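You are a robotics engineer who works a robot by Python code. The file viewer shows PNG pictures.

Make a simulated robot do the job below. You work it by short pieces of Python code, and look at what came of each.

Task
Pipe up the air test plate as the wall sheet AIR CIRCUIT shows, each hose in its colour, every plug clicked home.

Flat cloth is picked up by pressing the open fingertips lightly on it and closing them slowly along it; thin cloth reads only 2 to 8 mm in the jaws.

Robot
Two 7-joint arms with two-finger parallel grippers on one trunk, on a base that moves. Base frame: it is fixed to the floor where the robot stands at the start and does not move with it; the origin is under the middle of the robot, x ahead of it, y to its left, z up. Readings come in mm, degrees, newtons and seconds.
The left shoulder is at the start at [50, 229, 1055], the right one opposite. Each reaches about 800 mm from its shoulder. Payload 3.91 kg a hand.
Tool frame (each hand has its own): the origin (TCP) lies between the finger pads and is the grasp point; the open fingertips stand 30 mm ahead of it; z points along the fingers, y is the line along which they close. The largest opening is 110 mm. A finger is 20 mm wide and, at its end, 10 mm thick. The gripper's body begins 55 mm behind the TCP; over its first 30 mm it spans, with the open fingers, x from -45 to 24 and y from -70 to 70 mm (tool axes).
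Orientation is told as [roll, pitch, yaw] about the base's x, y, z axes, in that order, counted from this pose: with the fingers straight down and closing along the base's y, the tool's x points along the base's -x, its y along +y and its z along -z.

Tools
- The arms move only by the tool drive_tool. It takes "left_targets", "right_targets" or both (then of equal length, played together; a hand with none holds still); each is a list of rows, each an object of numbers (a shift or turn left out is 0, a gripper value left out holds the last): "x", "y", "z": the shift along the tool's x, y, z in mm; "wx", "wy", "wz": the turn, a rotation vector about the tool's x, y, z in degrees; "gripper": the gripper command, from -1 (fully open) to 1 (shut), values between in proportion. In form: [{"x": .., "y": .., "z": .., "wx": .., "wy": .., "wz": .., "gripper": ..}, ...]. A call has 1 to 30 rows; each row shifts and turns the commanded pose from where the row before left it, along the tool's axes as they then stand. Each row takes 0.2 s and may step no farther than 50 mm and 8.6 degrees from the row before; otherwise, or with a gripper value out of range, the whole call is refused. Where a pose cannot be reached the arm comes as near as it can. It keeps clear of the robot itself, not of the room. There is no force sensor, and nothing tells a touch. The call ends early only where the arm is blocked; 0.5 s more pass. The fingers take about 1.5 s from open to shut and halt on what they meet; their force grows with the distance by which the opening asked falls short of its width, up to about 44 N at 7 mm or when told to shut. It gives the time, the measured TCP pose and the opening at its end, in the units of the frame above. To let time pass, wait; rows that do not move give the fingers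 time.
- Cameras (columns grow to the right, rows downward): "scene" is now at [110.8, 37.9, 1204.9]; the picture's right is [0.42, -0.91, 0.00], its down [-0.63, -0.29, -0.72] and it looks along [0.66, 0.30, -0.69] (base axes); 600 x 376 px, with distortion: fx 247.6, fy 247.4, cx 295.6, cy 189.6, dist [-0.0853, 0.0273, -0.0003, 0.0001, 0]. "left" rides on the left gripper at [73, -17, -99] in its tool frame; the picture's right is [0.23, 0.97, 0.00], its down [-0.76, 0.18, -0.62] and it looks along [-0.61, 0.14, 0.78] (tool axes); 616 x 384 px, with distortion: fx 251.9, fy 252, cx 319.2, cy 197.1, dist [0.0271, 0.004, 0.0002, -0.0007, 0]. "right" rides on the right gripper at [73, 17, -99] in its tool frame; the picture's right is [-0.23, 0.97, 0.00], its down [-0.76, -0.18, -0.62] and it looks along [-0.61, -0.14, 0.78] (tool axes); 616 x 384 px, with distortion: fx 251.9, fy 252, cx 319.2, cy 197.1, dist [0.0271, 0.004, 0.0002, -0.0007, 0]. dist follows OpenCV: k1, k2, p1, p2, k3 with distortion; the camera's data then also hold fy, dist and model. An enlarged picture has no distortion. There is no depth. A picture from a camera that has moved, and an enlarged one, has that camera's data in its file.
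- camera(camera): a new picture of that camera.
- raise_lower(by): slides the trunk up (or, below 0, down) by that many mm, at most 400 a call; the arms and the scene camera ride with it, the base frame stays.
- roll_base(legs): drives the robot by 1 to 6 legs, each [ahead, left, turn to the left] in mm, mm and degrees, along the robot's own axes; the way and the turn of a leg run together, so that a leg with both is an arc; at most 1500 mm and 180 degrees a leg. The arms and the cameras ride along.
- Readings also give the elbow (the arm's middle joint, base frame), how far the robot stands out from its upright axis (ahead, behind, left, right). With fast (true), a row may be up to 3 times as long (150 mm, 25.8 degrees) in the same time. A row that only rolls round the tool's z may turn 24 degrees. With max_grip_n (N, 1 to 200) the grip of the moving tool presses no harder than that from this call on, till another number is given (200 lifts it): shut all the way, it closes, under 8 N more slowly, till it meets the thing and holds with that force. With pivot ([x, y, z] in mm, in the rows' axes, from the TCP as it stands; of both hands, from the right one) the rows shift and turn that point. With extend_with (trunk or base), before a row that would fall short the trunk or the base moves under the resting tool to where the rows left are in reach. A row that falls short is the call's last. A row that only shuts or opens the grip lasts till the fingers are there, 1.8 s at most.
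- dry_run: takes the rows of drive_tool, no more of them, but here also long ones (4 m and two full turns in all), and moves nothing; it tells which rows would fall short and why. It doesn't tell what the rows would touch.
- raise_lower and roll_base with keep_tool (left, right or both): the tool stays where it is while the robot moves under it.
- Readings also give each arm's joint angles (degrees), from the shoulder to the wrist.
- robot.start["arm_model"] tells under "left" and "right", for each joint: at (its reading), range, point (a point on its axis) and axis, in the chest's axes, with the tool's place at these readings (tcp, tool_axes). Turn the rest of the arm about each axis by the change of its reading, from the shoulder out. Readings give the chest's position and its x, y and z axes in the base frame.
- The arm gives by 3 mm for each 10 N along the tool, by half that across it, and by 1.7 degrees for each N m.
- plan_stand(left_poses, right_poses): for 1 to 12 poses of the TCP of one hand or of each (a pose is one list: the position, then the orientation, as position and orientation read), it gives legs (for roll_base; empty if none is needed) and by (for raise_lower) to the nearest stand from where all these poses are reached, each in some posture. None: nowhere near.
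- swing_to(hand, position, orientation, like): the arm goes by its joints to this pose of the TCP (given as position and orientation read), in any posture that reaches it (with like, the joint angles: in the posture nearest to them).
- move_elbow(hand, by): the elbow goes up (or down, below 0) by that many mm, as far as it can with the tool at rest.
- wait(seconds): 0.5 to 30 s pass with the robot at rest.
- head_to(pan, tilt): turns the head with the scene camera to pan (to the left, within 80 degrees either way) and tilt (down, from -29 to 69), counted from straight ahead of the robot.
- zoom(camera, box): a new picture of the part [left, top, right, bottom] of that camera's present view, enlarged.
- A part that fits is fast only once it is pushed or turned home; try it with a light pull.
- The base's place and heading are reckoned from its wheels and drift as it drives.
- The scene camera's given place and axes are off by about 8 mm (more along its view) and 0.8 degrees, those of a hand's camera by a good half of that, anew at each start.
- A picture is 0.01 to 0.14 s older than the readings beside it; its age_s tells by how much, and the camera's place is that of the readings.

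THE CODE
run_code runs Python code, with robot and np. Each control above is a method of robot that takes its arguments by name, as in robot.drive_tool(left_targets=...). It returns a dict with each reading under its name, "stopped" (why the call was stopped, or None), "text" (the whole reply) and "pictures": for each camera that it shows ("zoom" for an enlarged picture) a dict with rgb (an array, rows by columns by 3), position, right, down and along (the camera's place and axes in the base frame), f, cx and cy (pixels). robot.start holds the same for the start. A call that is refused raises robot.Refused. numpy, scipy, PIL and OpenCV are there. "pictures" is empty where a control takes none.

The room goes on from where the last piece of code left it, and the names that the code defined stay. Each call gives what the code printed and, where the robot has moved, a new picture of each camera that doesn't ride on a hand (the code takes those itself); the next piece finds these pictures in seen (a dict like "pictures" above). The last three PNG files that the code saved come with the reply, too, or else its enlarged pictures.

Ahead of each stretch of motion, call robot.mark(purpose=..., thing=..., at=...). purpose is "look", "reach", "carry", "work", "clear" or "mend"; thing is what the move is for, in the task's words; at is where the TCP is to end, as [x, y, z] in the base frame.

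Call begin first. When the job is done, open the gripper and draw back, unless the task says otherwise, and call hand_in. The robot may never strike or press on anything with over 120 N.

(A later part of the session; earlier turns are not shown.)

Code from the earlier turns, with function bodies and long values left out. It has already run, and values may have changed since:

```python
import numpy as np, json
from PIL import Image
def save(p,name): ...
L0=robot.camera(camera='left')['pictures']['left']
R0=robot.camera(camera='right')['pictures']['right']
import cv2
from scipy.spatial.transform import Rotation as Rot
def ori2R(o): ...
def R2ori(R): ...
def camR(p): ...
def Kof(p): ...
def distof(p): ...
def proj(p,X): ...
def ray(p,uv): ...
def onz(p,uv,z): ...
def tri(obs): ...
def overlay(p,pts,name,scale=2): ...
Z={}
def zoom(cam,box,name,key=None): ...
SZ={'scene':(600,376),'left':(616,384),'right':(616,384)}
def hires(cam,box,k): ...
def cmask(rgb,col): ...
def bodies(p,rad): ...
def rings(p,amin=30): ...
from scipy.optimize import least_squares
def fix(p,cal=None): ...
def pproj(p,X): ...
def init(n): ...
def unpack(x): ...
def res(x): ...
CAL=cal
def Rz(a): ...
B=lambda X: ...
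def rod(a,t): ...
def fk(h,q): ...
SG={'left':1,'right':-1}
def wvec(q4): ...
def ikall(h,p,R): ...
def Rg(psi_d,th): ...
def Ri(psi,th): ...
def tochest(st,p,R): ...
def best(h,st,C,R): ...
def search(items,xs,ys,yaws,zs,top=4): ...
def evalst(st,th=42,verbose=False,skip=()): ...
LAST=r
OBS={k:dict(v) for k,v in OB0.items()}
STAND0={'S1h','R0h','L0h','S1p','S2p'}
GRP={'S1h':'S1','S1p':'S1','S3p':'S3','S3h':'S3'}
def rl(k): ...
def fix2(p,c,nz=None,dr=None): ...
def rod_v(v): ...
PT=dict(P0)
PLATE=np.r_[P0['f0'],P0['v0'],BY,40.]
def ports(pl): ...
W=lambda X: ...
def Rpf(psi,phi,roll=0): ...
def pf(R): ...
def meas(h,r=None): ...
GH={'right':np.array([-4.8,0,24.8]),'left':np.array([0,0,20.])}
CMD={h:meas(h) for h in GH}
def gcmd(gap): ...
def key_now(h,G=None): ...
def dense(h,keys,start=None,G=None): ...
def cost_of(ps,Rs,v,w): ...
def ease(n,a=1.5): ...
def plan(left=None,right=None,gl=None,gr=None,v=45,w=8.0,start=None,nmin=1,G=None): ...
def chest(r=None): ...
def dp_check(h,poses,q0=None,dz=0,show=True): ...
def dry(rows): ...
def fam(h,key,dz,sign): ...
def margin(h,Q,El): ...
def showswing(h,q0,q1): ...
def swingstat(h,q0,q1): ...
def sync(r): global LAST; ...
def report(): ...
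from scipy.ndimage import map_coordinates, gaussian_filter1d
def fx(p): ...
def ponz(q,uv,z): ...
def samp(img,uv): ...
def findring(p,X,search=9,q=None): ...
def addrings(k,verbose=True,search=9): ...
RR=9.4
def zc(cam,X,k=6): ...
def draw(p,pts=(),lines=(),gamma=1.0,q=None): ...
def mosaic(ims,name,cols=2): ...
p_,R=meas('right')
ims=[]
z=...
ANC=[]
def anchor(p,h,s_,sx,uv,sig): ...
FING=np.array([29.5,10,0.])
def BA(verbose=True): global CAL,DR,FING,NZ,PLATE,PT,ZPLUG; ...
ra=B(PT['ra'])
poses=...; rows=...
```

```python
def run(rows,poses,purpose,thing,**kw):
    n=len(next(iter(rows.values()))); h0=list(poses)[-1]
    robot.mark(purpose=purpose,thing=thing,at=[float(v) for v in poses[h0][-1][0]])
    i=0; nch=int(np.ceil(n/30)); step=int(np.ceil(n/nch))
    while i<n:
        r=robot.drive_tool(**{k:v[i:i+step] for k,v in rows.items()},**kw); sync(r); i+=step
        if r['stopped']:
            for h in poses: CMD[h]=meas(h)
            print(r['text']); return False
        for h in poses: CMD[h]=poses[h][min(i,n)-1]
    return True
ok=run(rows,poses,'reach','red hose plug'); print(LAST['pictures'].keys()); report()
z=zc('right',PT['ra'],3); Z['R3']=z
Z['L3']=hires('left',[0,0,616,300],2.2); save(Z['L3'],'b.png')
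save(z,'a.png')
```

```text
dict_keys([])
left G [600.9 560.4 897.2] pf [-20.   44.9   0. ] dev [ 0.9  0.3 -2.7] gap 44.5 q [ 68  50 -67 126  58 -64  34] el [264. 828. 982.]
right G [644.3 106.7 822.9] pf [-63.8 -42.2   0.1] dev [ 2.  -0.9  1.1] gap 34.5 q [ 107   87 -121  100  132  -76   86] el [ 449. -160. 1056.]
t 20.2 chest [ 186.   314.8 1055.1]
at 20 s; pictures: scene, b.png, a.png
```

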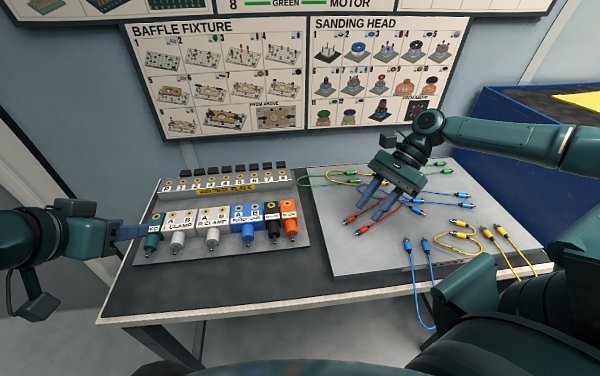

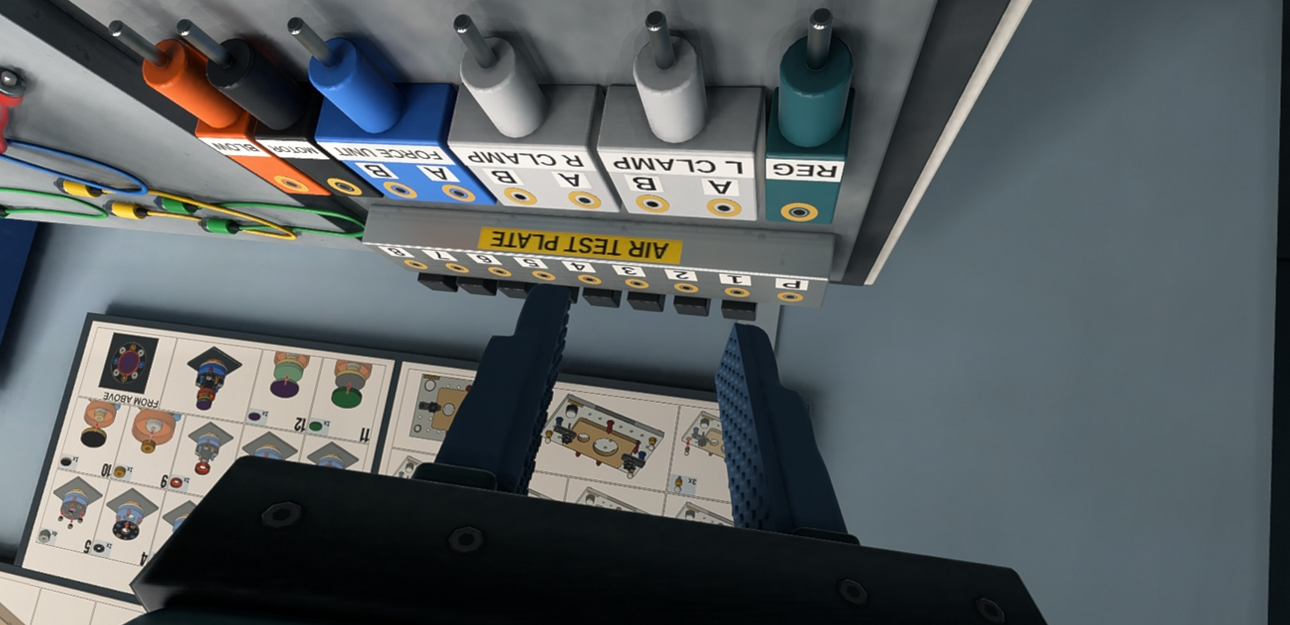

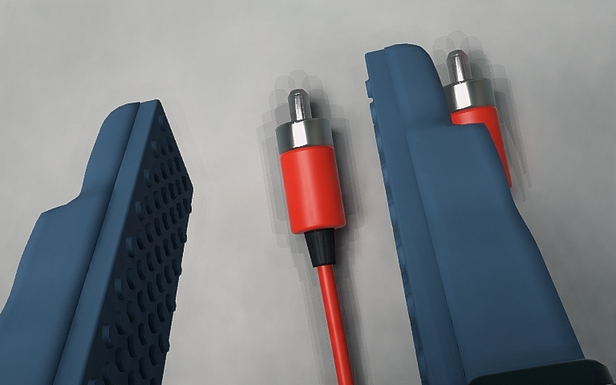

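```python
addrings('L3',False); BA(False)
# plug model: s along axis from body centre toward tip
DIM=dict(rb=7.0,s0=-10.,s1=10.,rc=7.0,s2=17.,rt=2.5,s3=26.,rr0=4.0,rr1=2.8,sr=-19.)
def occl(c,Xs,hands):
    o=np.zeros(len(Xs),bool)
    for (tp,tR,gap) in hands:
        a=(c-tp)@tR; b=(Xs-tp)@tR; d=b-a; g=gap/2
        for lo,hi in(([-10.7,g+.3,-55],[10.7,g+10.5,30.5]),([-10.7,-g-10.5,-55],[10.7,-g-.3,30.5]),([-11,g+.3,-55],[11,g+17,2]),([-11,-g-17,-55],[11,-g-.3,2]),([-45,-60,-85],[17,60,-55])):
            with np.errstate(divide='ignore',invalid='ignore'):
                t1=(np.array(lo)-a)/d; t2=(np.array(hi)-a)/d
            tn=np.minimum(t1,t2).max(1); tf=np.maximum(t1,t2).min(1); o|=(tn<tf)&(tn<0.995)&(tf>0)
    return o
def plugpts(C,d,c,D):
    """contour samples (points, tangents) seen from c"""
    v=c-C; va=v@d; e1=v-va*d; rho=np.linalg.norm(e1); e1/=rho; e2=np.cross(d,e1); X=[];T=[];kind=[]
    def sil(sa,sb,ra,rb_,n,k):
        for t in np.linspace(0,1,n):
            s_=sa+(sb-sa)*t; r=ra+(rb_-ra)*t; ca=r/rho; sn=np.sqrt(1-ca*ca)
            for sg in(-1,1): X.append(C+d*s_+r*(ca*e1+sg*sn*e2)); T.append(d*(sb-sa)+(rb_-ra)*sg*e2); kind.append(k)
    def arc(s_,r,angs,k):
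        for a in np.radians(angs): X.append(C+d*s_+r*(np.cos(a)*e1+np.sin(a)*e2)); T.append(-np.sin(a)*e1+np.cos(a)*e2); kind.append(k)
    sil(D['s0']+1.5,D['s1']-1,D['rb'],D['rb'],10,0); sil(D['s1']+1.2,D['s2']-1.2,D['rc'],D['rc'],4,1)
    sil(D['s2']+1,D['s3']-D['rt'],D['rt'],D['rt'],8,2); sil(D['s0']-1,D['sr']+.7,D['rr0'],D['rr1'],6,3)
    near=np.linspace(-60,60,11); arc(D['s1'],D['rb'],near,4); arc(D['s2'],D['rc']-.2,near,5); arc(D['s0'],D['rb']-.3,near,6); arc(D['sr'],D['rr1'],near[2:-2:2],8)
    Cs=C+d*(D['s3']-D['rt']); w=c-Cs; w/=np.linalg.norm(w); f1=d-w*(d@w); f1/=np.linalg.norm(f1); f2=np.cross(w,f1)
    for a in np.radians(np.linspace(-70,70,9)): X.append(Cs+D['rt']*(np.cos(a)*f1+np.sin(a)*f2)); T.append(-np.sin(a)*f1+np.cos(a)*f2); kind.append(7)
    X=np.array(X);T=np.array(T);kind=np.array(kind)
    # self occlusion by the body cylinder
    hid=np.zeros(len(X),bool); m=np.isin(kind,(2,3,7,8)); U=c-X[m]; U/=np.linalg.norm(U,axis=1)[:,None]
    P=X[m][:,None]+U[:,None]*np.arange(0.5,30,.5)[None,:,None]-C; s_=P@d; rr=np.linalg.norm(P-s_[...,None]*d,axis=2)
    hid[m]=((s_>D['s0'])&(s_<D['s2'])&(rr<D['rb']+.4)).any(1)
    return X,T/np.linalg.norm(T,axis=1)[:,None],kind,hid
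def labof(p):
    if 'labs' not in p: p['labs']=cv2.GaussianBlur(cv2.cvtColor(p['rgb'].astype(np.float32)/255,cv2.COLOR_RGB2Lab),(0,0),0.9)
    return p['labs']
def hands_now(): return [(*meas(h),LAST[h+'_finger_gap']) for h in('left','right')]
def fitplug(views,C0,d0,prior=None,wins=(3,2,1.2,.7,.5),dims=(),hands=None,sC=5,sd_=10):
    hands=hands_now() if hands is None else hands
    d0=d0/np.linalg.norm(d0); a1=np.cross(d0,[0.3,0.5,0.8]); a1/=np.linalg.norm(a1); a2=np.cross(d0,a1)
    def un(x):
        d=d0+a1*np.radians(x[3])+a2*np.radians(x[4]); D=dict(DIM); D.update({k:DIM[k]+x[5+i] for i,k in enumerate(dims)}); return C0+x[:3],d/np.linalg.norm(d),D
    x=np.zeros(5+len(dims))
    for w in wins:
        C,d,D=un(x); M=[]
        for p,q in views:
            X,T,kind,hid=plugpts(C,d,q['position'],D); ok=~hid&~occl(q['position'],X,hands)
            uv=pproj(q,X); t=pproj(q,X+T*.1)-uv; t/=np.linalg.norm(t,axis=1)[:,None]; n=np.c_[-t[:,1],t[:,0]]
            sc=q['f']/((C-q['position'])@q['along']); wp=max(w*sc,2.5); ts=np.arange(-wp-1,wp+1.01,.5)
            L=samp(labof(p),(uv[:,None]+n[:,None]*ts[None,:,None]).reshape(-1,2)).reshape(len(X),len(ts),3)
            wt=np.where(np.isin(kind,(0,4,6))[:,None,None],[.35,1,1],[1,1,1])
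            g=np.linalg.norm((L[:,4:]-L[:,:-4])*wt,axis=2); tt=ts[2:-2]; ok&=np.isfinite(g).all(1); g=np.nan_to_num(g)
            k=(g*np.exp(-.5*(tt/wp)**2)).argmax(1).clip(1,len(tt)-2); ii=np.arange(len(X)); den=g[ii,k-1]-2*g[ii,k]+g[ii,k+1]
            off=tt[k]+.5*np.clip(.5*(g[ii,k-1]-g[ii,k+1])/np.where(den<0,den,-1e9),-1,1); ok&=g[ii,k]>4
            M.append((q,ok,uv+n*off[:,None],n,np.hypot(.12*sc,.6)))
        def res(x):
            C,d,D=un(x); r=[x[:3]/sC,x[3:5]/sd_,x[5:]/1.5]
            if prior is not None: r.append(prior(C,d))
            for q,ok,tg,n,sg in M:
                e=((pproj(q,plugpts(C,d,q['position'],D)[0])-tg)*n).sum(1)[ok]/sg; k=max(1.,w*2); r.append(np.sign(e)*k*np.sqrt(np.log1p((e/k)**2))*.6)
            return np.concatenate(r)
        s=least_squares(res,x,max_nfev=12); x=s.x
    C,d,D=un(x); info=[]
    for q,ok,tg,n,sg in M:
        e=((pproj(q,plugpts(C,d,q['position'],D)[0])-tg)*n).sum(1)[ok]/sg; info.append('%d/%d'%((np.abs(e)<2).sum(),ok.sum()))
    return C,d,D,info,np.sqrt(np.diag(np.linalg.inv(s.jac.T@s.jac)))
def drawplug(p,q,C,d,D=None,half=32,out=300,hands=None,gamma=.8,extra=()):
    X,T,kind,hid=plugpts(C,d,q['position'],D or DIM); ok=~hid&~occl(q['position'],X,hands_now() if hands is None else hands)
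    c=pproj(q,C+d*6)[0]; sc=q['f']/((C-q['position'])@q['along']); k=out/(2*half*sc); M=np.array([[k,0,out/2-k*c[0]],[0,k,out/2-k*c[1]]])
    im=cv2.warpAffine((255*(p['rgb']/255.)**gamma).astype(np.uint8),M,(out,out),flags=cv2.INTER_CUBIC)
    for pts,col in((X[ok],(255,0,255)),(np.array(extra).reshape(-1,3),(0,255,255))):
        if len(pts):
            for u,v in pproj(q,pts)*k+M[:,2]: cv2.circle(im,(int(round(u*8)),int(round(v*8))),7,col,-1,cv2.LINE_AA,3)
    return im
zr=zc('right',PT['ra'],6); zs=zc('scene',PT['ra'],6); V=[(zr,fx(zr)),(zs,fx(zs))]
d0=W([np.cos(np.radians(116)),np.sin(np.radians(116)),0])
C,d,D,info,sd=fitplug(V,PT['ra'],d0,prior=lambda C,d:[d[2]/.02,(C[2]-766.5)/1.],dims=('rb','s0','rc','s2','rt','s3','rr0','rr1','sr'),wins=(3,2,1.5,1,.7,.5))
print(B(C),B(d)*100,{k:round(float(v),2) for k,v in D.items()},info,sd)
mosaic([drawplug(p,q,C,d,D,out=560) for p,q in V],'a.png')
```

```text
{'scene': array([ 0.54, -3.01, -7.62,  0.67, -0.22,  0.3 ]), 'left': array([  2.12,  -0.85, -10.66,  -0.3 ,   0.16,   0.25]), 'right': array([ 3.17, -0.03, 13.57,  0.55,  0.41,  0.32])} 
sd [0.9  1.   1.13 0.09 0.08 0.07 0.32 0.53 0.82 0.11 0.09 0.08 0.28 0.5  0.79 0.11 0.09 0.08 0.68 0.84 0.81 0.87 0.95 0.89 0.09 0.09 1.18 1.15 0.09 1.29]
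plate [518.3  793.34 782.74 640.5  833.33 782.65  18.16  39.88] v0 [866.66 594.62 782.65] f0 [738.09 594.34 782.74] drift [6.2  1.24 0.69] zplug 766.74 mat 757.33 fing [29.61  9.61  0.43] cost 22.7
[643.1 108.5 765. ] [-41.7  90.9   1.6] {'rb': 6.85, 's0': -9.97, 's1': 10.0, 'rc': 6.88, 's2': 16.98, 'rt': 1.0, 's3': 24.92, 'rr0': 3.76, 'rr1': 2.91, 'sr': -18.98} ['85/89', '77/96'] [0.1 0.1 0.1 0.3 0.4 0.1 0.1 0.1 0.1 0.1 0.3 0.1 0.1 0.1]
at 20 s; pictures: a.png
```

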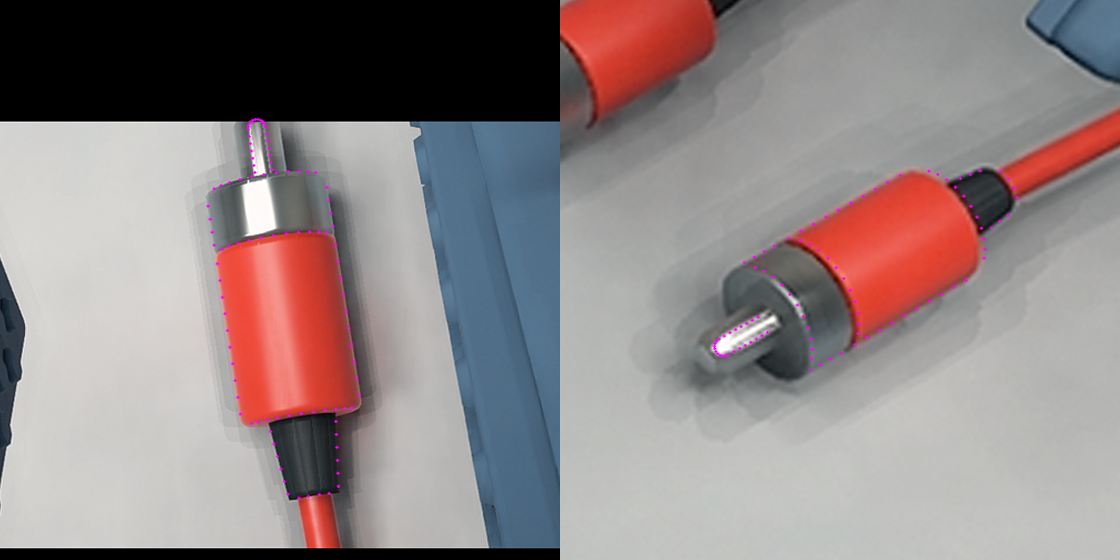

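```python
DIM.update(rb=6.95,rc=6.95,rt=2.6,s3=27.,rr0=3.8,rr1=2.9)
_pp=plugpts
FITTING=[False]
def plugpts(C,d,c,D):
    X,T,kind,hid=_pp(C,d,c,D)
    if FITTING[0]: hid=hid|np.isin(kind,(2,7))
    return X,T,kind,hid
_fp=fitplug
def fitplug(*a,**k):
    FITTING[0]=True
    try: return _fp(*a,**k)
    finally: FITTING[0]=False
zr=zc('right',C+d*4,4.5); V=[(zr,fx(zr)),(zs,fx(zs))]
for vv in(V[:1],V):
    C1,d1,D,info,sd=fitplug(vv,C,d,prior=lambda C,d:[d[2]/.02]); print(B(C1),np.degrees(np.arctan2(B(d1)[1],B(d1)[0])).round(1),d1[2].round(3),info,sd)
mosaic([drawplug(p,q,C1,d1,out=450) for p,q in V],'a.png')
```

```text
[643.2 108.4 764.7] 114.6 0.008 ['74/75'] [0.1 0.1 0.6 0.5 0.8]
[643.1 108.5 764.4] 114.5 0.008 ['73/74', '55/71'] [0.1 0.1 0.1 0.4 0.5]
at 20 s; pictures: a.png
```

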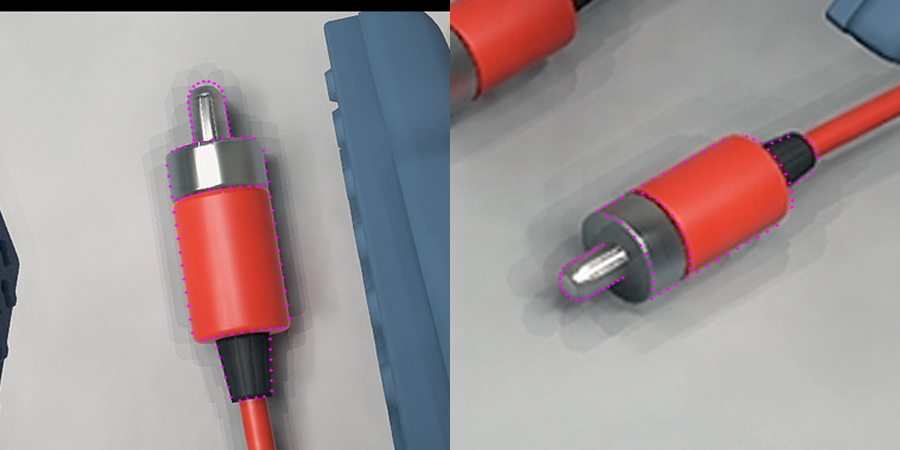

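```python
GH['right']=np.array([-3.3,0,27.2]); TH=42
def rebase(*hs):
    for h in hs: CMD[h]=meas(h)
def grasp_down(C,psi_d,thing,h='right',th=TH,ref=None):
    rebase(h); k=key_now(h); psi=psi_d+180; psi-=360*round((psi-k[3])/360); c=B(C)
    rows,poses=plan(**{h:[[c[0],c[1],c[2]+18,psi,-th],[*c,psi,-th]]},v=22)
    rows[h+'_targets'].append({'gripper':1.0}); poses[h].append(poses[h][-1])
    ok=run(rows,poses,'reach',thing); report(); return ok
grasp_down(np.r_[C1[:2],764.6],114.6,'red hose plug')
def inhand(h,k=3.2):
    tp,tR=meas(h); z=zc(h,tp+tR@(GH[h]+4*DH[h]),k); return z
DH={'right':np.array([np.cos(np.radians(TH)),0,np.sin(np.radians(TH))]),'left':np.array([.7071,0,.7071])}
z=inhand('right'); tp,tR=meas('right'); zs=zc('scene',C1)
mosaic([drawplug(p,fx(p),tp+tR@GH['right'],tR@DH['right'],out=450) for p in(z,zs)],'a.png')
```

```text
left G [600.6 560.9 897.4] pf [-19.8  45.   -0.1] dev [ 0.5  0.9 -2.6] gap 44.5 q [ 68  51 -67 126  58 -64  35] el [265. 829. 980.]
right G [644.  112.5 764.2] pf [-65.8 -41.8   0. ] dev [ 0.7  4.  -0.3] gap 12.9 q [  99   84 -124   98  134  -66   80] el [ 467. -155. 1050.]
t 22.2 chest [ 185.7  315.  1055.1]
at 23 s; pictures: scene, a.png
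```

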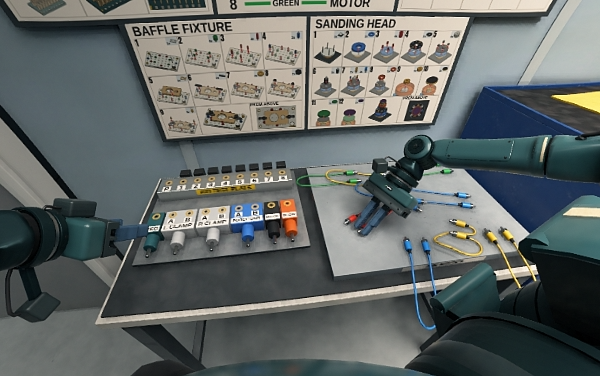

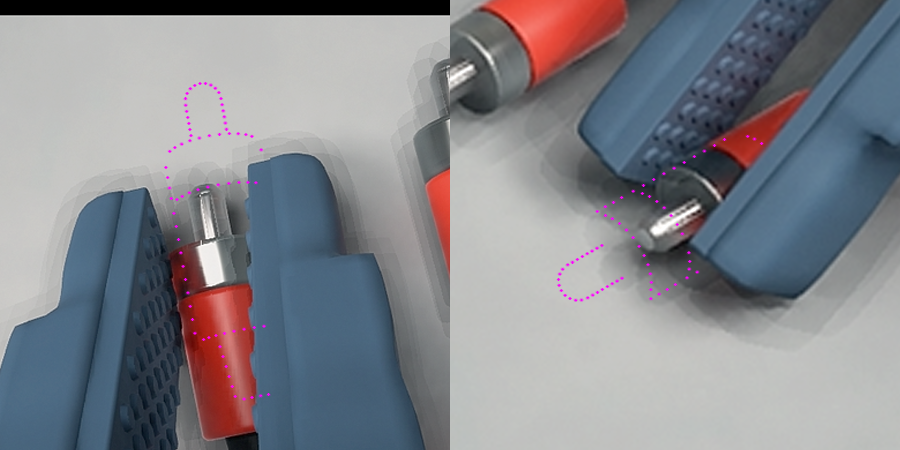

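```python
dW=tR@DH['right']; V=[(z,fx(z)),(zs,fx(zs))]
def tool(h,C,d):
    tp,tR=meas(h); dt=d@tR; return (C-tp)@tR, np.degrees(np.arctan2(dt[2],dt[0])).round(1), np.degrees(np.arcsin(dt[1])).round(1)
best_=[]
for dz in(0,3,6):
  for tilt in(0,-.25):
    C2,d2,D,info,sd=fitplug(V,tp+tR@GH['right']-dW*14+[0,0,dz],dW+[0,0,tilt]); print(B(C2),B(d2)*100,tool('right',C2,d2),info)
    best_.append((sum(int(i.split('/')[0]) for i in info),C2,d2))
_,C2,d2=max(best_,key=lambda a:a[0])
mosaic([drawplug(p,q,C2,d2,out=450) for p,q in V],'a.png')
save(hires('scene',[335,150,455,245],6),'b.png')
save(zc('left',C2,6),'c.png')
```

```text
[649.4  99.  766.4] [-35.3  93.1  -9.1] (array([-12.7,  -0.6,  15.8]), np.float64(47.0), np.float64(3.4)) ['23/28', '19/23']
[649.4  98.9 766.5] [-36.7  92.4 -10.7] (array([-12.7,  -0.6,  15.8]), np.float64(48.0), np.float64(2.5)) ['22/26', '19/23']
[649.4  98.9 766.5] [-35.1  93.2  -9.6] (array([-12.7,  -0.6,  15.8]), np.float64(47.3), np.float64(3.6)) ['24/28', '20/23']
[649.4  98.9 766.5] [-36.7  92.4 -10.8] (array([-12.7,  -0.6,  15.7]), np.float64(48.0), np.float64(2.5)) ['22/26', '19/23']
[649.5  99.  766.4] [-35.6  93.   -9.3] (array([-12.8,  -0.5,  15.8]), np.float64(47.1), np.float64(3.2)) ['22/27', '20/23']
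[649.5  98.9 766.5] [-36.6  92.4 -10.8] (array([-12.7,  -0.6,  15.8]), np.float64(48.0), np.float64(2.6)) ['24/27', '20/23']
at 23 s; pictures: a.png, b.png, c.png
```

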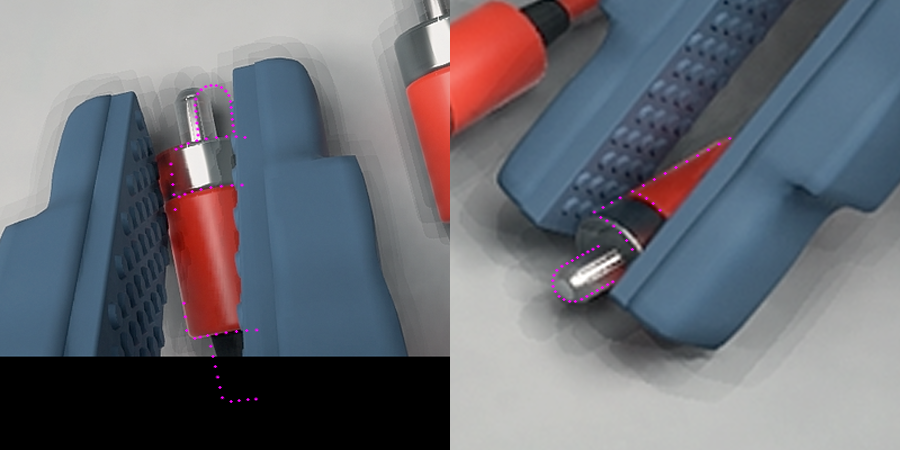

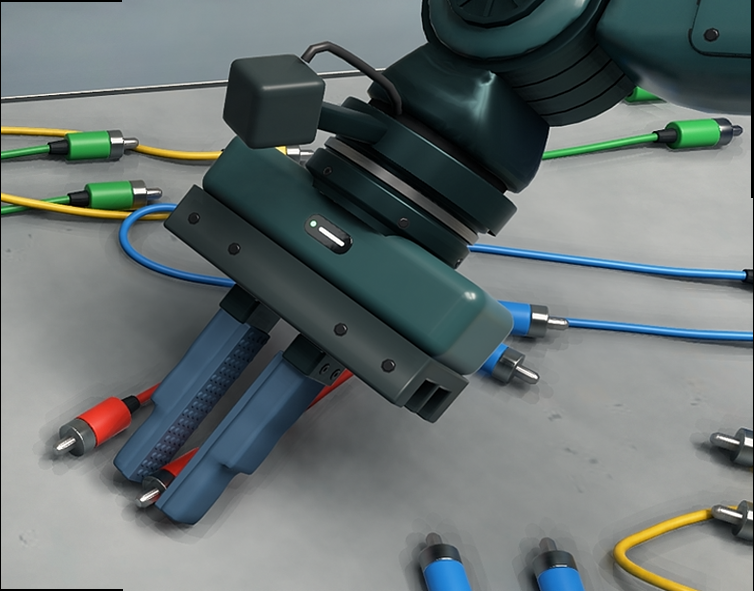

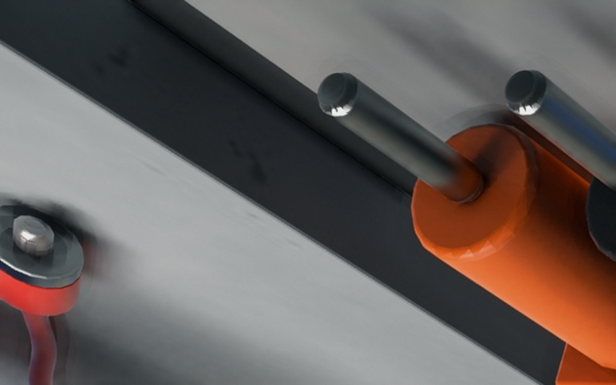

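```python
print(LAST['text'])
r=robot.camera(camera='right'); print(r['text'])
print(fx(z)['position'], r['pictures']['right']['position'], z['position'], tp+tR@[73,17,-99])
Z['S4h']=hires('scene',[290,155,470,285],6)
a_=Z['S3h']['rgb'];b_=Z['S4h']['rgb']; h_=min(a_.shape[0],b_.shape[0]); w_=min(a_.shape[1],b_.shape[1])
Image.fromarray((a_[:h_,:w_]*.5+b_[:h_,:w_]*.5).astype(np.uint8)).save('a.png')
q1=fix2(Z['S1h'],CAL['scene'],None,DR); q3=fx(Z['S3h'])
for a_,b_ in(((456,214),(605,247)),((491,240),(672,283))): print(B(tri([(q1,a_),(q3,b_)])[0]),tri([(q1,a_),(q3,b_)])[1])
```

```text
t: 22.2
left_position: [383.7, 719.5, 911.5]
left_orientation: [-0.1, -45.0, -1.8]
left_finger_gap: 44.5
left_joint angles: [67.8, 50.6, -66.6, 125.9, 57.8, -64.5, 34.6]
left_elbow: [-4.3, 870.2, 980.5]
right_position: [588.2, 294.4, 786.7]
right_orientation: [0.0, 41.8, -47.8]
right_finger_gap: 12.9
right_joint angles: [99.4, 83.9, -123.6, 97.6, 133.7, -66.0, 80.0]
right_elbow: [492.2, -3.0, 1050.3]
right joints allow a turn about the tool's z of: [90.0, -250.0]
trunk travel left (down, up): [-275.0, 228.0]
robot x, y, heading: [78.5, 358.3, 37.9]
stands out: [505.0, 295.0, 524.0, 590.0]
chest position: [79.3, 357.0, 1055.1]
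chest axes: [[0.7881, 0.6156, 0.0002], [-0.6156, 0.7881, -0.0003], [-0.0003, 0.0001, 1.0]]
head pan, tilt: [-27.9, 42.0]
taken
[606.5 297.5 894.8] [605.9 296.4 908.7] [605.9 296.4 908.7] [608.6 297.3 909.2]
[747.9  -3.4 766.1] [0.3 0.3]
[725.6 -25.1 763.6] [0.8 0.8]
at 23 s; pictures: a.png
```

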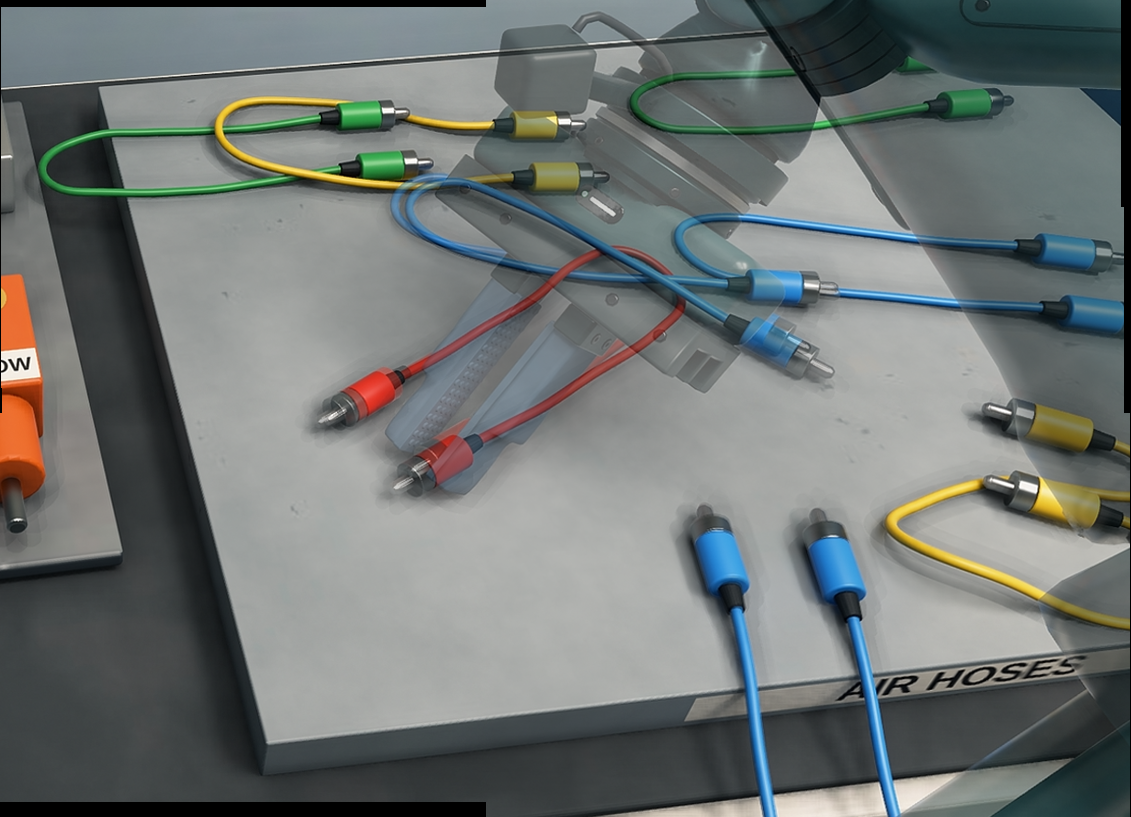

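```python
robot.mark(purpose='mend',thing='red hose plug',at=[float(v) for v in CMD['right'][0]])
r=robot.drive_tool(right_targets=[{'gripper':gcmd(28)}]); sync(r); report()
def campose(h):
    c=robot.camera(camera=h)['pictures'][h]; Rc=camR(c).T
    R=Rc@CT[h][1].T; return np.array(c['position'])-R@CT[h][0],R
CT={}
for h,p_,o_ in(('left',L0,'left'),('right',R0,'right')):
    tp0,tR0=meas(h,robot.start); CT[h]=((p_['position']-tp0)@tR0,tR0.T@camR(p_).T); print(h,CT[h][0],CT[h][1].round(3).tolist())
p_,R=campose('right'); print(B(p_+R@GH['right']),pf(R))
zr=zc('right',C2+d2*4,4); zs=zc('scene',C2); V=[(zr,fx(zr)),(zs,fx(zs))]
C3,d3,D,info,sd=fitplug(V,C2-[0,0,1.5],dW); print(B(C3),B(d3)*100,tool('right',C3,d3),info)
mosaic([drawplug(p,q,C3,d3,out=560) for p,q in V],'a.png')
```

```text
left G [600.6 560.9 897.5] pf [-19.8  45.   -0.1] dev [ 0.6  0.8 -2.5] gap 44.5 q [ 68  51 -67 126  58 -64  34] el [265. 829. 980.]
right G [643.7 111.7 766.6] pf [-65.1 -41.9   0.2] dev [0.5 3.2 2. ] gap 27.5 q [  99   84 -124   97  134  -66   79] el [ 463. -152. 1049.]
t 23.4 chest [ 185.9  315.1 1055.1]
left [ 73.9 -15.3 -99.5] [[0.227, -0.762, -0.606], [0.974, 0.178, 0.142], [-0.0, -0.623, 0.782]]
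right [ 72.2  16.8 -98.2] [[-0.228, -0.76, -0.609], [0.974, -0.178, -0.142], [-0.0, -0.625, 0.781]]
[644.3 114.6 765.9] (np.float64(-65.25405790062233), np.float64(-42.04683258411662), np.float64(0.41398675929417944))
[645.2 104.6 766.5] [-42.4  86.3  27.6] (array([-8.6, -1.6, 22.5]), np.float64(25.9), np.float64(-1.3)) ['10/13', '12/20']
at 25 s; pictures: scene, a.png
```

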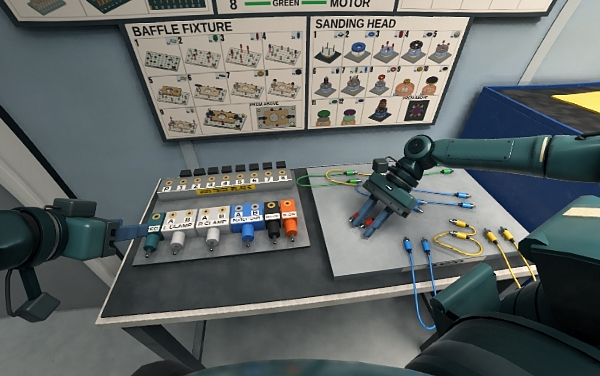

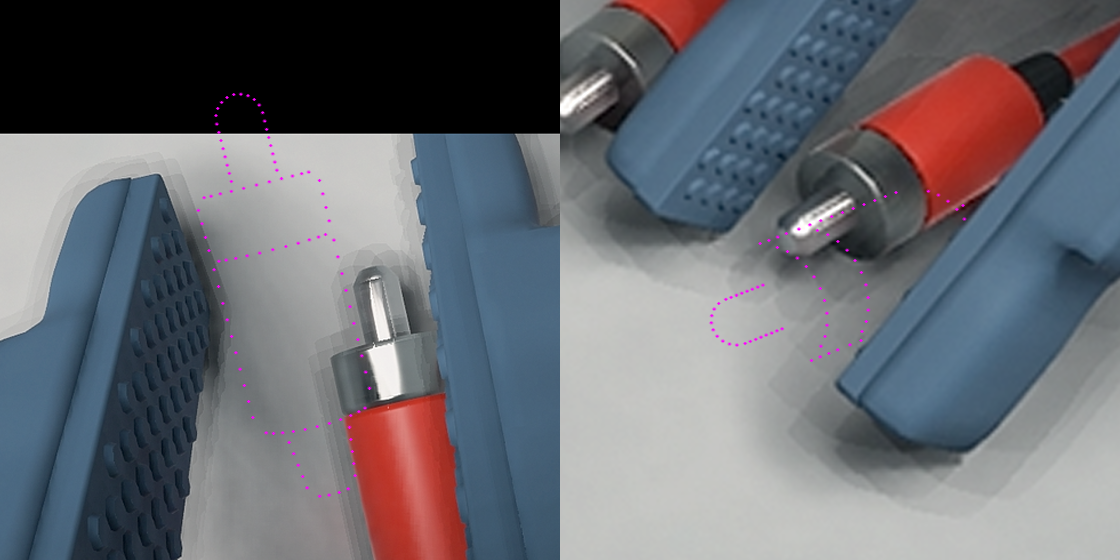

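```python
Z['S5h']=hires('scene',[290,155,470,285],6); save(Z['S5h'],'a.png')
save(hires('right',[150,60,500,300],3),'b.png')
for i in range(3):
    p_,R=campose('right'); print(B(p_+R@GH['right']),np.array(pf(R)))
```

```text
[644.3 114.6 765.9] [-65.3 -42.    0.4]
[644.3 114.6 765.9] [-65.3 -42.    0.4]
[644.3 114.6 765.9] [-65.3 -42.    0.4]
at 25 s; pictures: a.png, b.png
```

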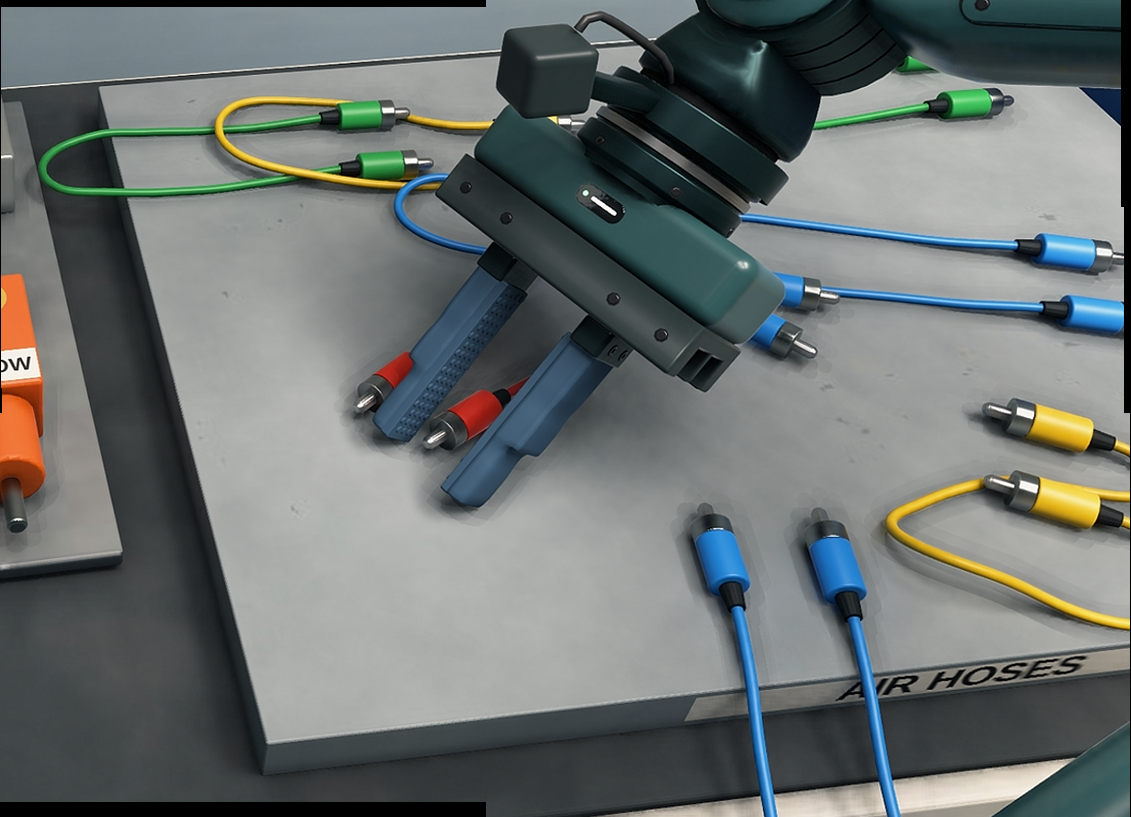

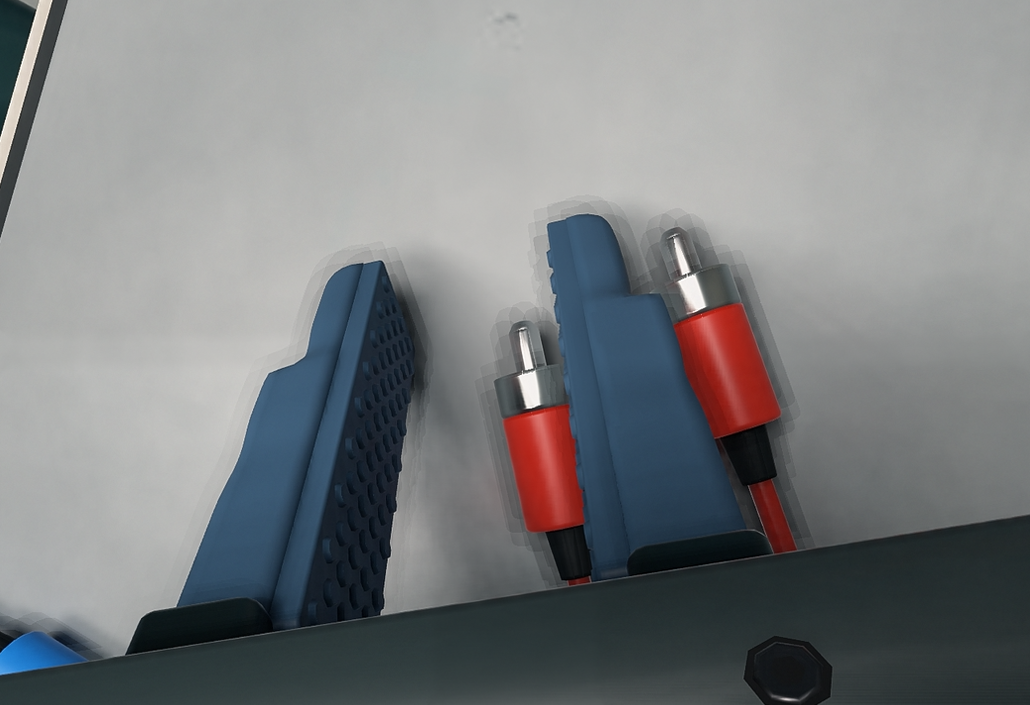

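```python
NOM={}
for h in('left','right'):
    s_=SG[h]; al=np.array([-0.6075,0.142*s_,0.7815]); al/=np.linalg.norm(al); rt=np.array([0.2277*s_,0.9737,0]); rt-=al*(rt@al); rt/=np.linalg.norm(rt)
    NOM[h]=(np.array([73,-17.*s_,-99]),np.c_[rt,np.cross(al,rt),al])
CT=NOM
def toolpic(p):
    t,Rn=NOM[p['cam']]; R=camR(p).T@Rn.T; return np.array(p['position'])-R@t,R
ANC=[(a[0],toolpic(a[0]) if a[0]['cam']!='scene' else a[1],*a[2:5],2.0 if a[0]['cam']!='scene' else 4.) for a in ANC]
import inspect
NZS=np.array([1.2,1.2,1.2,.13,.13,.13])
def BA(verbose=True):
    global CAL,PLATE,PT,ZPLUG,NZ,DR,FING
    names=sorted({n for o in OBS.values() for n in o if not(len(n)==2 and n[0] in'fv')}); grps=sorted({GRP.get(k,k) for k in OBS})
    x0=np.r_[CAL['scene'],CAL['left'],CAL['right'],PLATE,DR,ZPLUG,np.concatenate([NZ.get(g,np.zeros(6)) for g in grps]),np.concatenate([PT[n] for n in names]),FING]
    def un(x):
        cal=dict(scene=x[:6],left=x[6:12],right=x[12:18]); P=ports(x[18:26]); o=30+6*len(grps)
        for i,n in enumerate(names): P[n]=x[o+3*i:o+3*i+3]
        return cal,P,{g:x[30+6*i:36+6*i] for i,g in enumerate(grps)}
    CR={k:camR(Z[k]) for k in OBS}; CA=[camR(a[0]) for a in ANC]
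    def fix3(p,R,c,nz=None,dr=None):
        pos=p['position']+c[:3]@R; R2=rod_v(c[3:]).T@R
        if nz is not None: pos=pos+nz[:3]; R2=R2@rod_v(nz[3:]).T
        if dr is not None: Rd=rod([0,0,1],np.radians(dr[2])); pos=Rd@pos+[dr[0],dr[1],0]; R2=R2@Rd.T
        return dict(position=pos,right=R2[0],down=R2[1],along=R2[2],f=p['f'],cx=p['cx'],cy=p['cy'])
    def res(x,rep=False):
        cal,P,nz=un(x); r=[]
        for k,o in OBS.items():
            q=fix3(Z[k],CR[k],cal[Z[k]['cam']],nz[GRP.get(k,k)],x[26:29] if k in STAND0 else None)
            e=(pproj(q,np.array([P[n] for n in o]))-np.array(list(o.values())))/q['f']*1000
            w=np.array([0.4 if(len(n)==2 and n[0] in'fv') else 4 for n in o]); r.append((e/w[:,None]).ravel())
            if rep: print(k,len(o),'rms mrad %.2f'%np.sqrt((e**2).mean()),'nz',np.round(nz[GRP.get(k,k)]*[1,1,1,10,10,10],1))
        for (p,(tp,tR),y,sx,uv,sig),R in zip(ANC,CA):
            e=(pproj(fix3(p,R,cal[p['cam']]),tp+tR@[sx*x[-2],y+np.sign(y)*x[-1],x[-3]])[0]-uv)/p['f']*1000; r.append(e/sig)
        r+=[x[:6]/[5,5,12,.5,.5,.5],x[6:12]/[3,3,10,.35,.35,.35],x[12:18]/[3,3,10,.35,.35,.35],x[26:29]/[15,15,1],(x[-3:]-[30,10,0])/[.7,.3,.4],[(x[25]-40)/.1,(x[20]-x[23])/.1]]
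        r+=[v/NZS for v in nz.values()]
        r.append([(P[n][2]-x[29])/1. for n in names if n[0] in'rygb']+[(P['matFR'][2]-P['matFL'][2])/.3,(P['matFR'][2]-P['matBR'][2])/.3,(P['plFR'][2]-P['plFL'][2])/.3])
        return np.concatenate(r)
    s=least_squares(res,x0,loss='soft_l1',f_scale=2,x_scale='jac',max_nfev=25); CAL,PT,NZ=un(s.x); PLATE=s.x[18:26]; ZPLUG=s.x[29]; DR=s.x[26:29]; FING=s.x[-3:]
    sd=np.sqrt(np.diag(np.linalg.inv(s.jac.T@s.jac)))
    if verbose: res(s.x,True)
    with np.printoptions(precision=2):
        print(CAL,'\nsd',sd[:30]); print('plate',PLATE[6:],'v0',B(PT['v0']),'f0',B(PT['f0']),'zplug %.2f mat %.2f'%(ZPLUG,PT['matFL'][2]),'fing',FING,'cost %.1f'%s.cost)
BA()
zh=hires('right',[150,60,500,300],3); q=fx(zh); tp,tR=toolpic(zh); HN=[(tp,tR,LAST['right_finger_gap'])]
def initplug(q,c,tip,z=764.7):
    a,b=ponz(q,[c,tip],z); return a,(b-a)/np.linalg.norm(b-a)
ims=[];FP={}
for n,c_,t_ in(('ra',(545,470),(523,322)),('rb',(728,370),(676,228))):
    C3,d3,D,info,sd=fitplug([(zh,q)],*initplug(q,c_,t_),prior=lambda C,d:[d[2]/.02,(C[2]-764.7)/1.5],hands=HN); FP[n]=(C3,d3)
    print(n,B(C3),np.degrees(np.arctan2(B(d3)[1],B(d3)[0])).round(1),(C3-tp)@tR,info,sd); ims.append(drawplug(zh,q,C3,d3,hands=HN,out=400))
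mosaic(ims,'a.png')
```

```text
S1h 19 rms mrad 0.78 nz [-0.4 -0.5  0.1 -0.   0.1 -0.1]
R0h 17 rms mrad 0.87 nz [ 0.1  0.5 -0.5  0.   0.3 -0.1]
L0h 18 rms mrad 0.83 nz [-0.  -0.8  0.7 -0.5 -0.2  0.3]
S1p 13 rms mrad 0.35 nz [-0.4 -0.5  0.1 -0.   0.1 -0.1]
S3p 20 rms mrad 0.18 nz [-0.2 -0.1 -0.  -0.2 -0.1 -0.3]
R1 18 rms mrad 0.05 nz [-0.2  0.   0.   1.   0.1  0.1]
S2p 15 rms mrad 0.04 nz [ 0.4  0.8 -0.   0.3  0.   0. ]
S3h 7 rms mrad 1.00 nz [-0.2 -0.1 -0.  -0.2 -0.1 -0.3]
R2 8 rms mrad 0.06 nz [ 0.9 -0.3 -0.2  0.4  0.2 -0.1]
L3 15 rms mrad 0.10 nz [-0.4  0.4 -0.1  0.6 -0.2  0.1]
{'scene': array([-0.09, -2.64, -7.72,  0.7 , -0.2 ,  0.31]), 'left': array([ 4.47, -1.56, -9.76, -0.32,  0.15,  0.28]), 'right': array([ 2.85, -0.72, 13.2 ,  0.46,  0.4 ,  0.36])} 
sd [1.06 1.1  1.36 0.09 0.11 0.1  0.39 0.52 1.   0.11 0.12 0.09 0.31 0.5  0.89 0.12 0.1  0.1  0.95 0.84 1.03 1.09 0.95 1.05 0.1  0.08 1.5  1.42 0.11 1.69]
plate [18.12 39.98] v0 [867.95 595.37 781.74] f0 [739.02 595.18 781.75] zplug 765.49 mat 755.95 fing [29.55  9.6   0.38] cost 18.3
ra [663.2  91.  764.1] 116.6 [-25.4   7.7   8.3] ['48/49'] [0.1 0.1 0.5 0.5 0.8]
rb [686.9 113.6 764.2] 122.8 [-17.4  38.6  15.5] ['37/40'] [0.1 0.1 0.6 0.8 0.7]
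at 25 s; pictures: a.png
```

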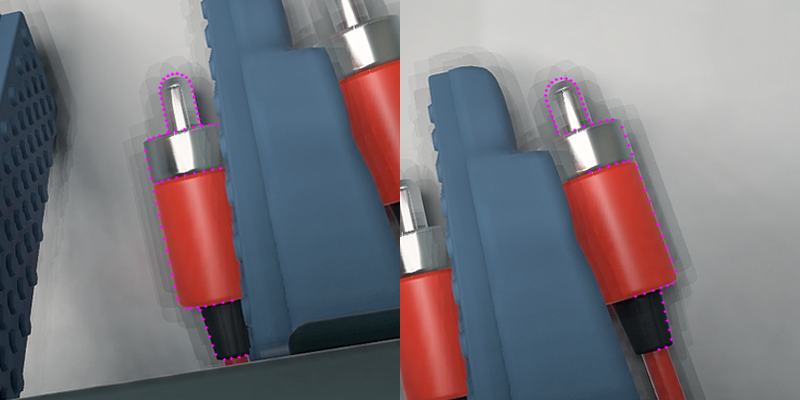

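```python
def to_cmd(h,p,X,d=None):
    """point/dir measured in hand picture p -> same relative to the commanded tool pose"""
    tp,tR=toolpic(p); cp,cR=CMD[h]; Y=cp+cR@((X-tp)@tR)
    return Y if d is None else (Y,cR@(d@tR))
Cc,dc=to_cmd('right',zh,*FP['ra']); c=B(Cc); psi=np.degrees(np.arctan2(B(dc)[1],B(dc)[0]))-180; k=key_now('right'); print(k,c,psi)
side=W([np.cos(np.radians(psi+90)),np.sin(np.radians(psi+90)),0]); mid=k[:3]+B(side)*((c-k[:3])@B(side))*.85+(c-k[:3])*.15
rows,poses=plan(right=[[*mid,psi,-42],[*c,psi,-42]],gr=22,v=22)
rows['right_targets'].append({'gripper':1.0}); poses['right'].append(poses['right'][-1])
run(rows,poses,'mend','red hose plug'); report()
def measure_inhand(h,show='a.png',extra=(),Cg=None,dg=None):
    tp,tR=meas(h); z=zc(h,tp+tR@(GH[h]+4*DH[h]),3.2); tp,tR=toolpic(z); HN=[(tp,tR,LAST[h+'_finger_gap'])]; q=fx(z)
    Cg=GH[h] if Cg is None else Cg; dg=DH[h] if dg is None else dg; out=[]
    for ds in(0,-4,4,-8,8):
        C,d,D,info,sd=fitplug([(z,q)],tp+tR@(Cg+ds*dg),tR@dg,prior=lambda C,d:[((C-tp)@tR)[1]/.7,(d@tR)[1]/.01],hands=HN,sC=3,sd_=5)
        out.append((int(info[0].split('/')[0]),C,d,info,sd))
    _,C,d,info,sd=max(out,key=lambda a:a[0]); Ct,dt=(C-tp)@tR,d@tR
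    print(h,'in hand',Ct,'along %.1f up %.1f'%((Ct-GH[h])@DH[h],(Ct-GH[h])@[DH[h][2],0,-DH[h][0]]),'angle %.1f side %.1f'%(np.degrees(np.arctan2(dt[2],dt[0])),np.degrees(dt[1])),info,sd)
    return Ct,dt,drawplug(z,q,C,d,hands=HN,out=400)
Ct,dt,im=measure_inhand('right'); zs=zc('scene',Cc); tp,tR=CMD['right']
mosaic([im,drawplug(zs,fx(zs),tp+tR@Ct,tR@dt,out=400)],'a.png')
```

```text
[643.1 108.5 764.6 -65.4 -42.    0. ] [662.2  85.3 763.9] -63.300460708547476
left G [600.7 560.8 897.5] pf [-19.9  45.2  -0.2] dev [ 0.6  0.8 -2.5] gap 44.5 q [ 68  51 -67 126  58 -64  35] el [265. 829. 980.]
right G [660.9  89.  764. ] pf [-63.4 -41.8  -0.3] dev [-1.2  3.8  0.2] gap 12.4 q [  98   82 -122   90  136  -72   74] el [ 476. -147. 1054.]
t 25.9 chest [ 185.9  315.1 1055.1]
right in hand [-6.6  0.1 24.3] along -4.4 up -0.1 angle 41.5 side 0.0 ['33/35'] [0.2 0.1 0.7 0.7 1.3]
at 26 s; pictures: scene, a.png
```

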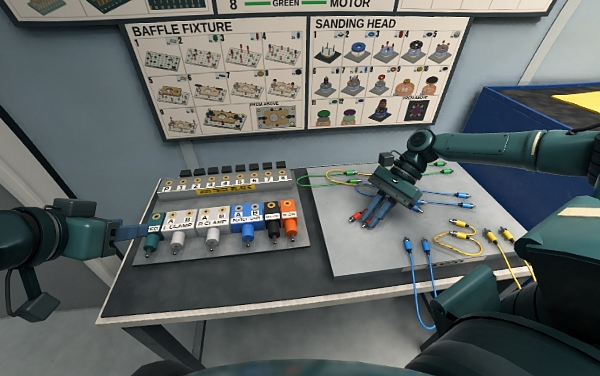

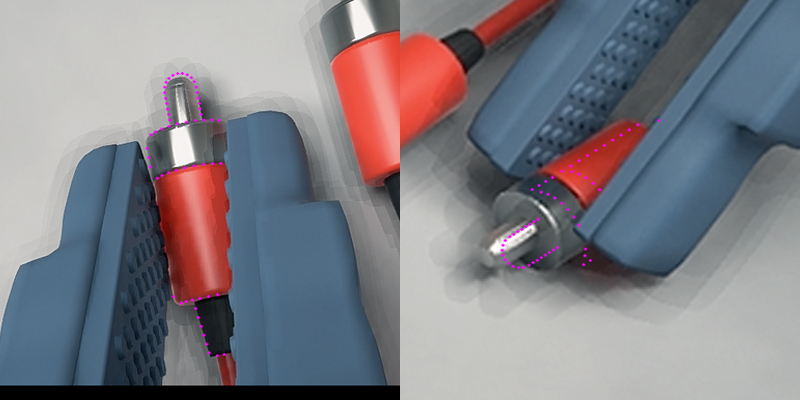

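```python
GNOM={'right':np.array([-3.3,0,27.2])+2*DH['right'],'left':np.array([0,0,20.])+3*DH['left']}
GH['right']=Ct*[1,0,1]
def debias(h,k=0.6):
    p1,R1=meas(h); p2,R2=campose(h); p,R=CMD[h]
    w=(Rot.from_matrix(R1@R.T).as_rotvec()+Rot.from_matrix(R2@R.T).as_rotvec())/2
    CMD[h]=(p+k*((p1+p2)/2-p),Rot.from_rotvec(w*k*.6).as_matrix()@R)
debias('right',1); debias('left',1)
rows,poses=plan(right=[[650,130,830,-60,-40],[655,150,960,-5,0],[650,150,1070,55,45]])
print(dry(rows)); o=dp_check('right',poses['right'])
```

```text
(22, 'every row is in reach')
right margin 8.0
   0 [ 111.   81. -135.   92.  138.  -70.   75.] [ 476. -146. 1065.]
   5 [ 127.   71. -127.  103.  126.  -87.   86.] [ 504. -119. 1116.]
   10 [ 130.   68. -115.  114.  110.  -96.   72.] [ 508. -109. 1135.]
   15 [  86.   75.  -50.  127.   95. -105.   47.] [ 500. -130. 1062.]
   20 [  35.   67.   18.  127.   97. -102.   11.] [ 487. -125.  970.]
   21 [  32.   67.   20.  126.   99. -100.    8.] [ 481. -128.  969.]
at 26 s; pictures: scene
```

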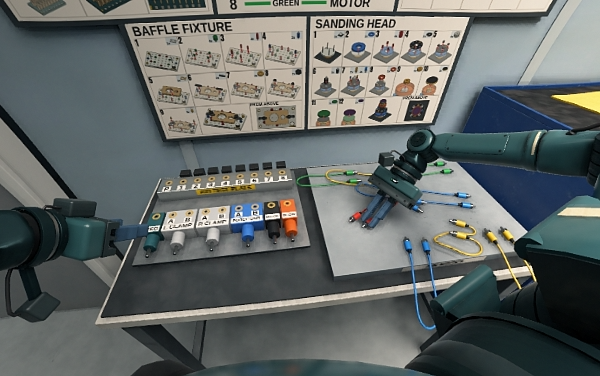

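```python
rows,poses=plan(right=[[650,130,830,-60,-40],[662,155,960,-5,0],[665,160,1060,55,45]],v=38)
run(rows,poses,'carry','red hose'); report()
save(hires('scene',[250,20,450,260],3.5),'a.png')
```

```text
left G [600.7 560.7 897.5] pf [-19.9  45.   -0.1] dev [ 0.3 -0.6 -0.2] gap 44.5 q [ 68  51 -66 126  58 -65  34] el [262. 828. 983.]
right G [ 663.   157.5 1058.6] pf [54.6 45.2 -0. ] dev [-2.2 -2.4 -1.5] gap 12.4 q [126  94 -91 126 109 -74   2] el [ 413. -175. 1051.]
t 31.2 chest [ 186.8  315.9 1052.8]
at 31 s; pictures: scene, a.png
```

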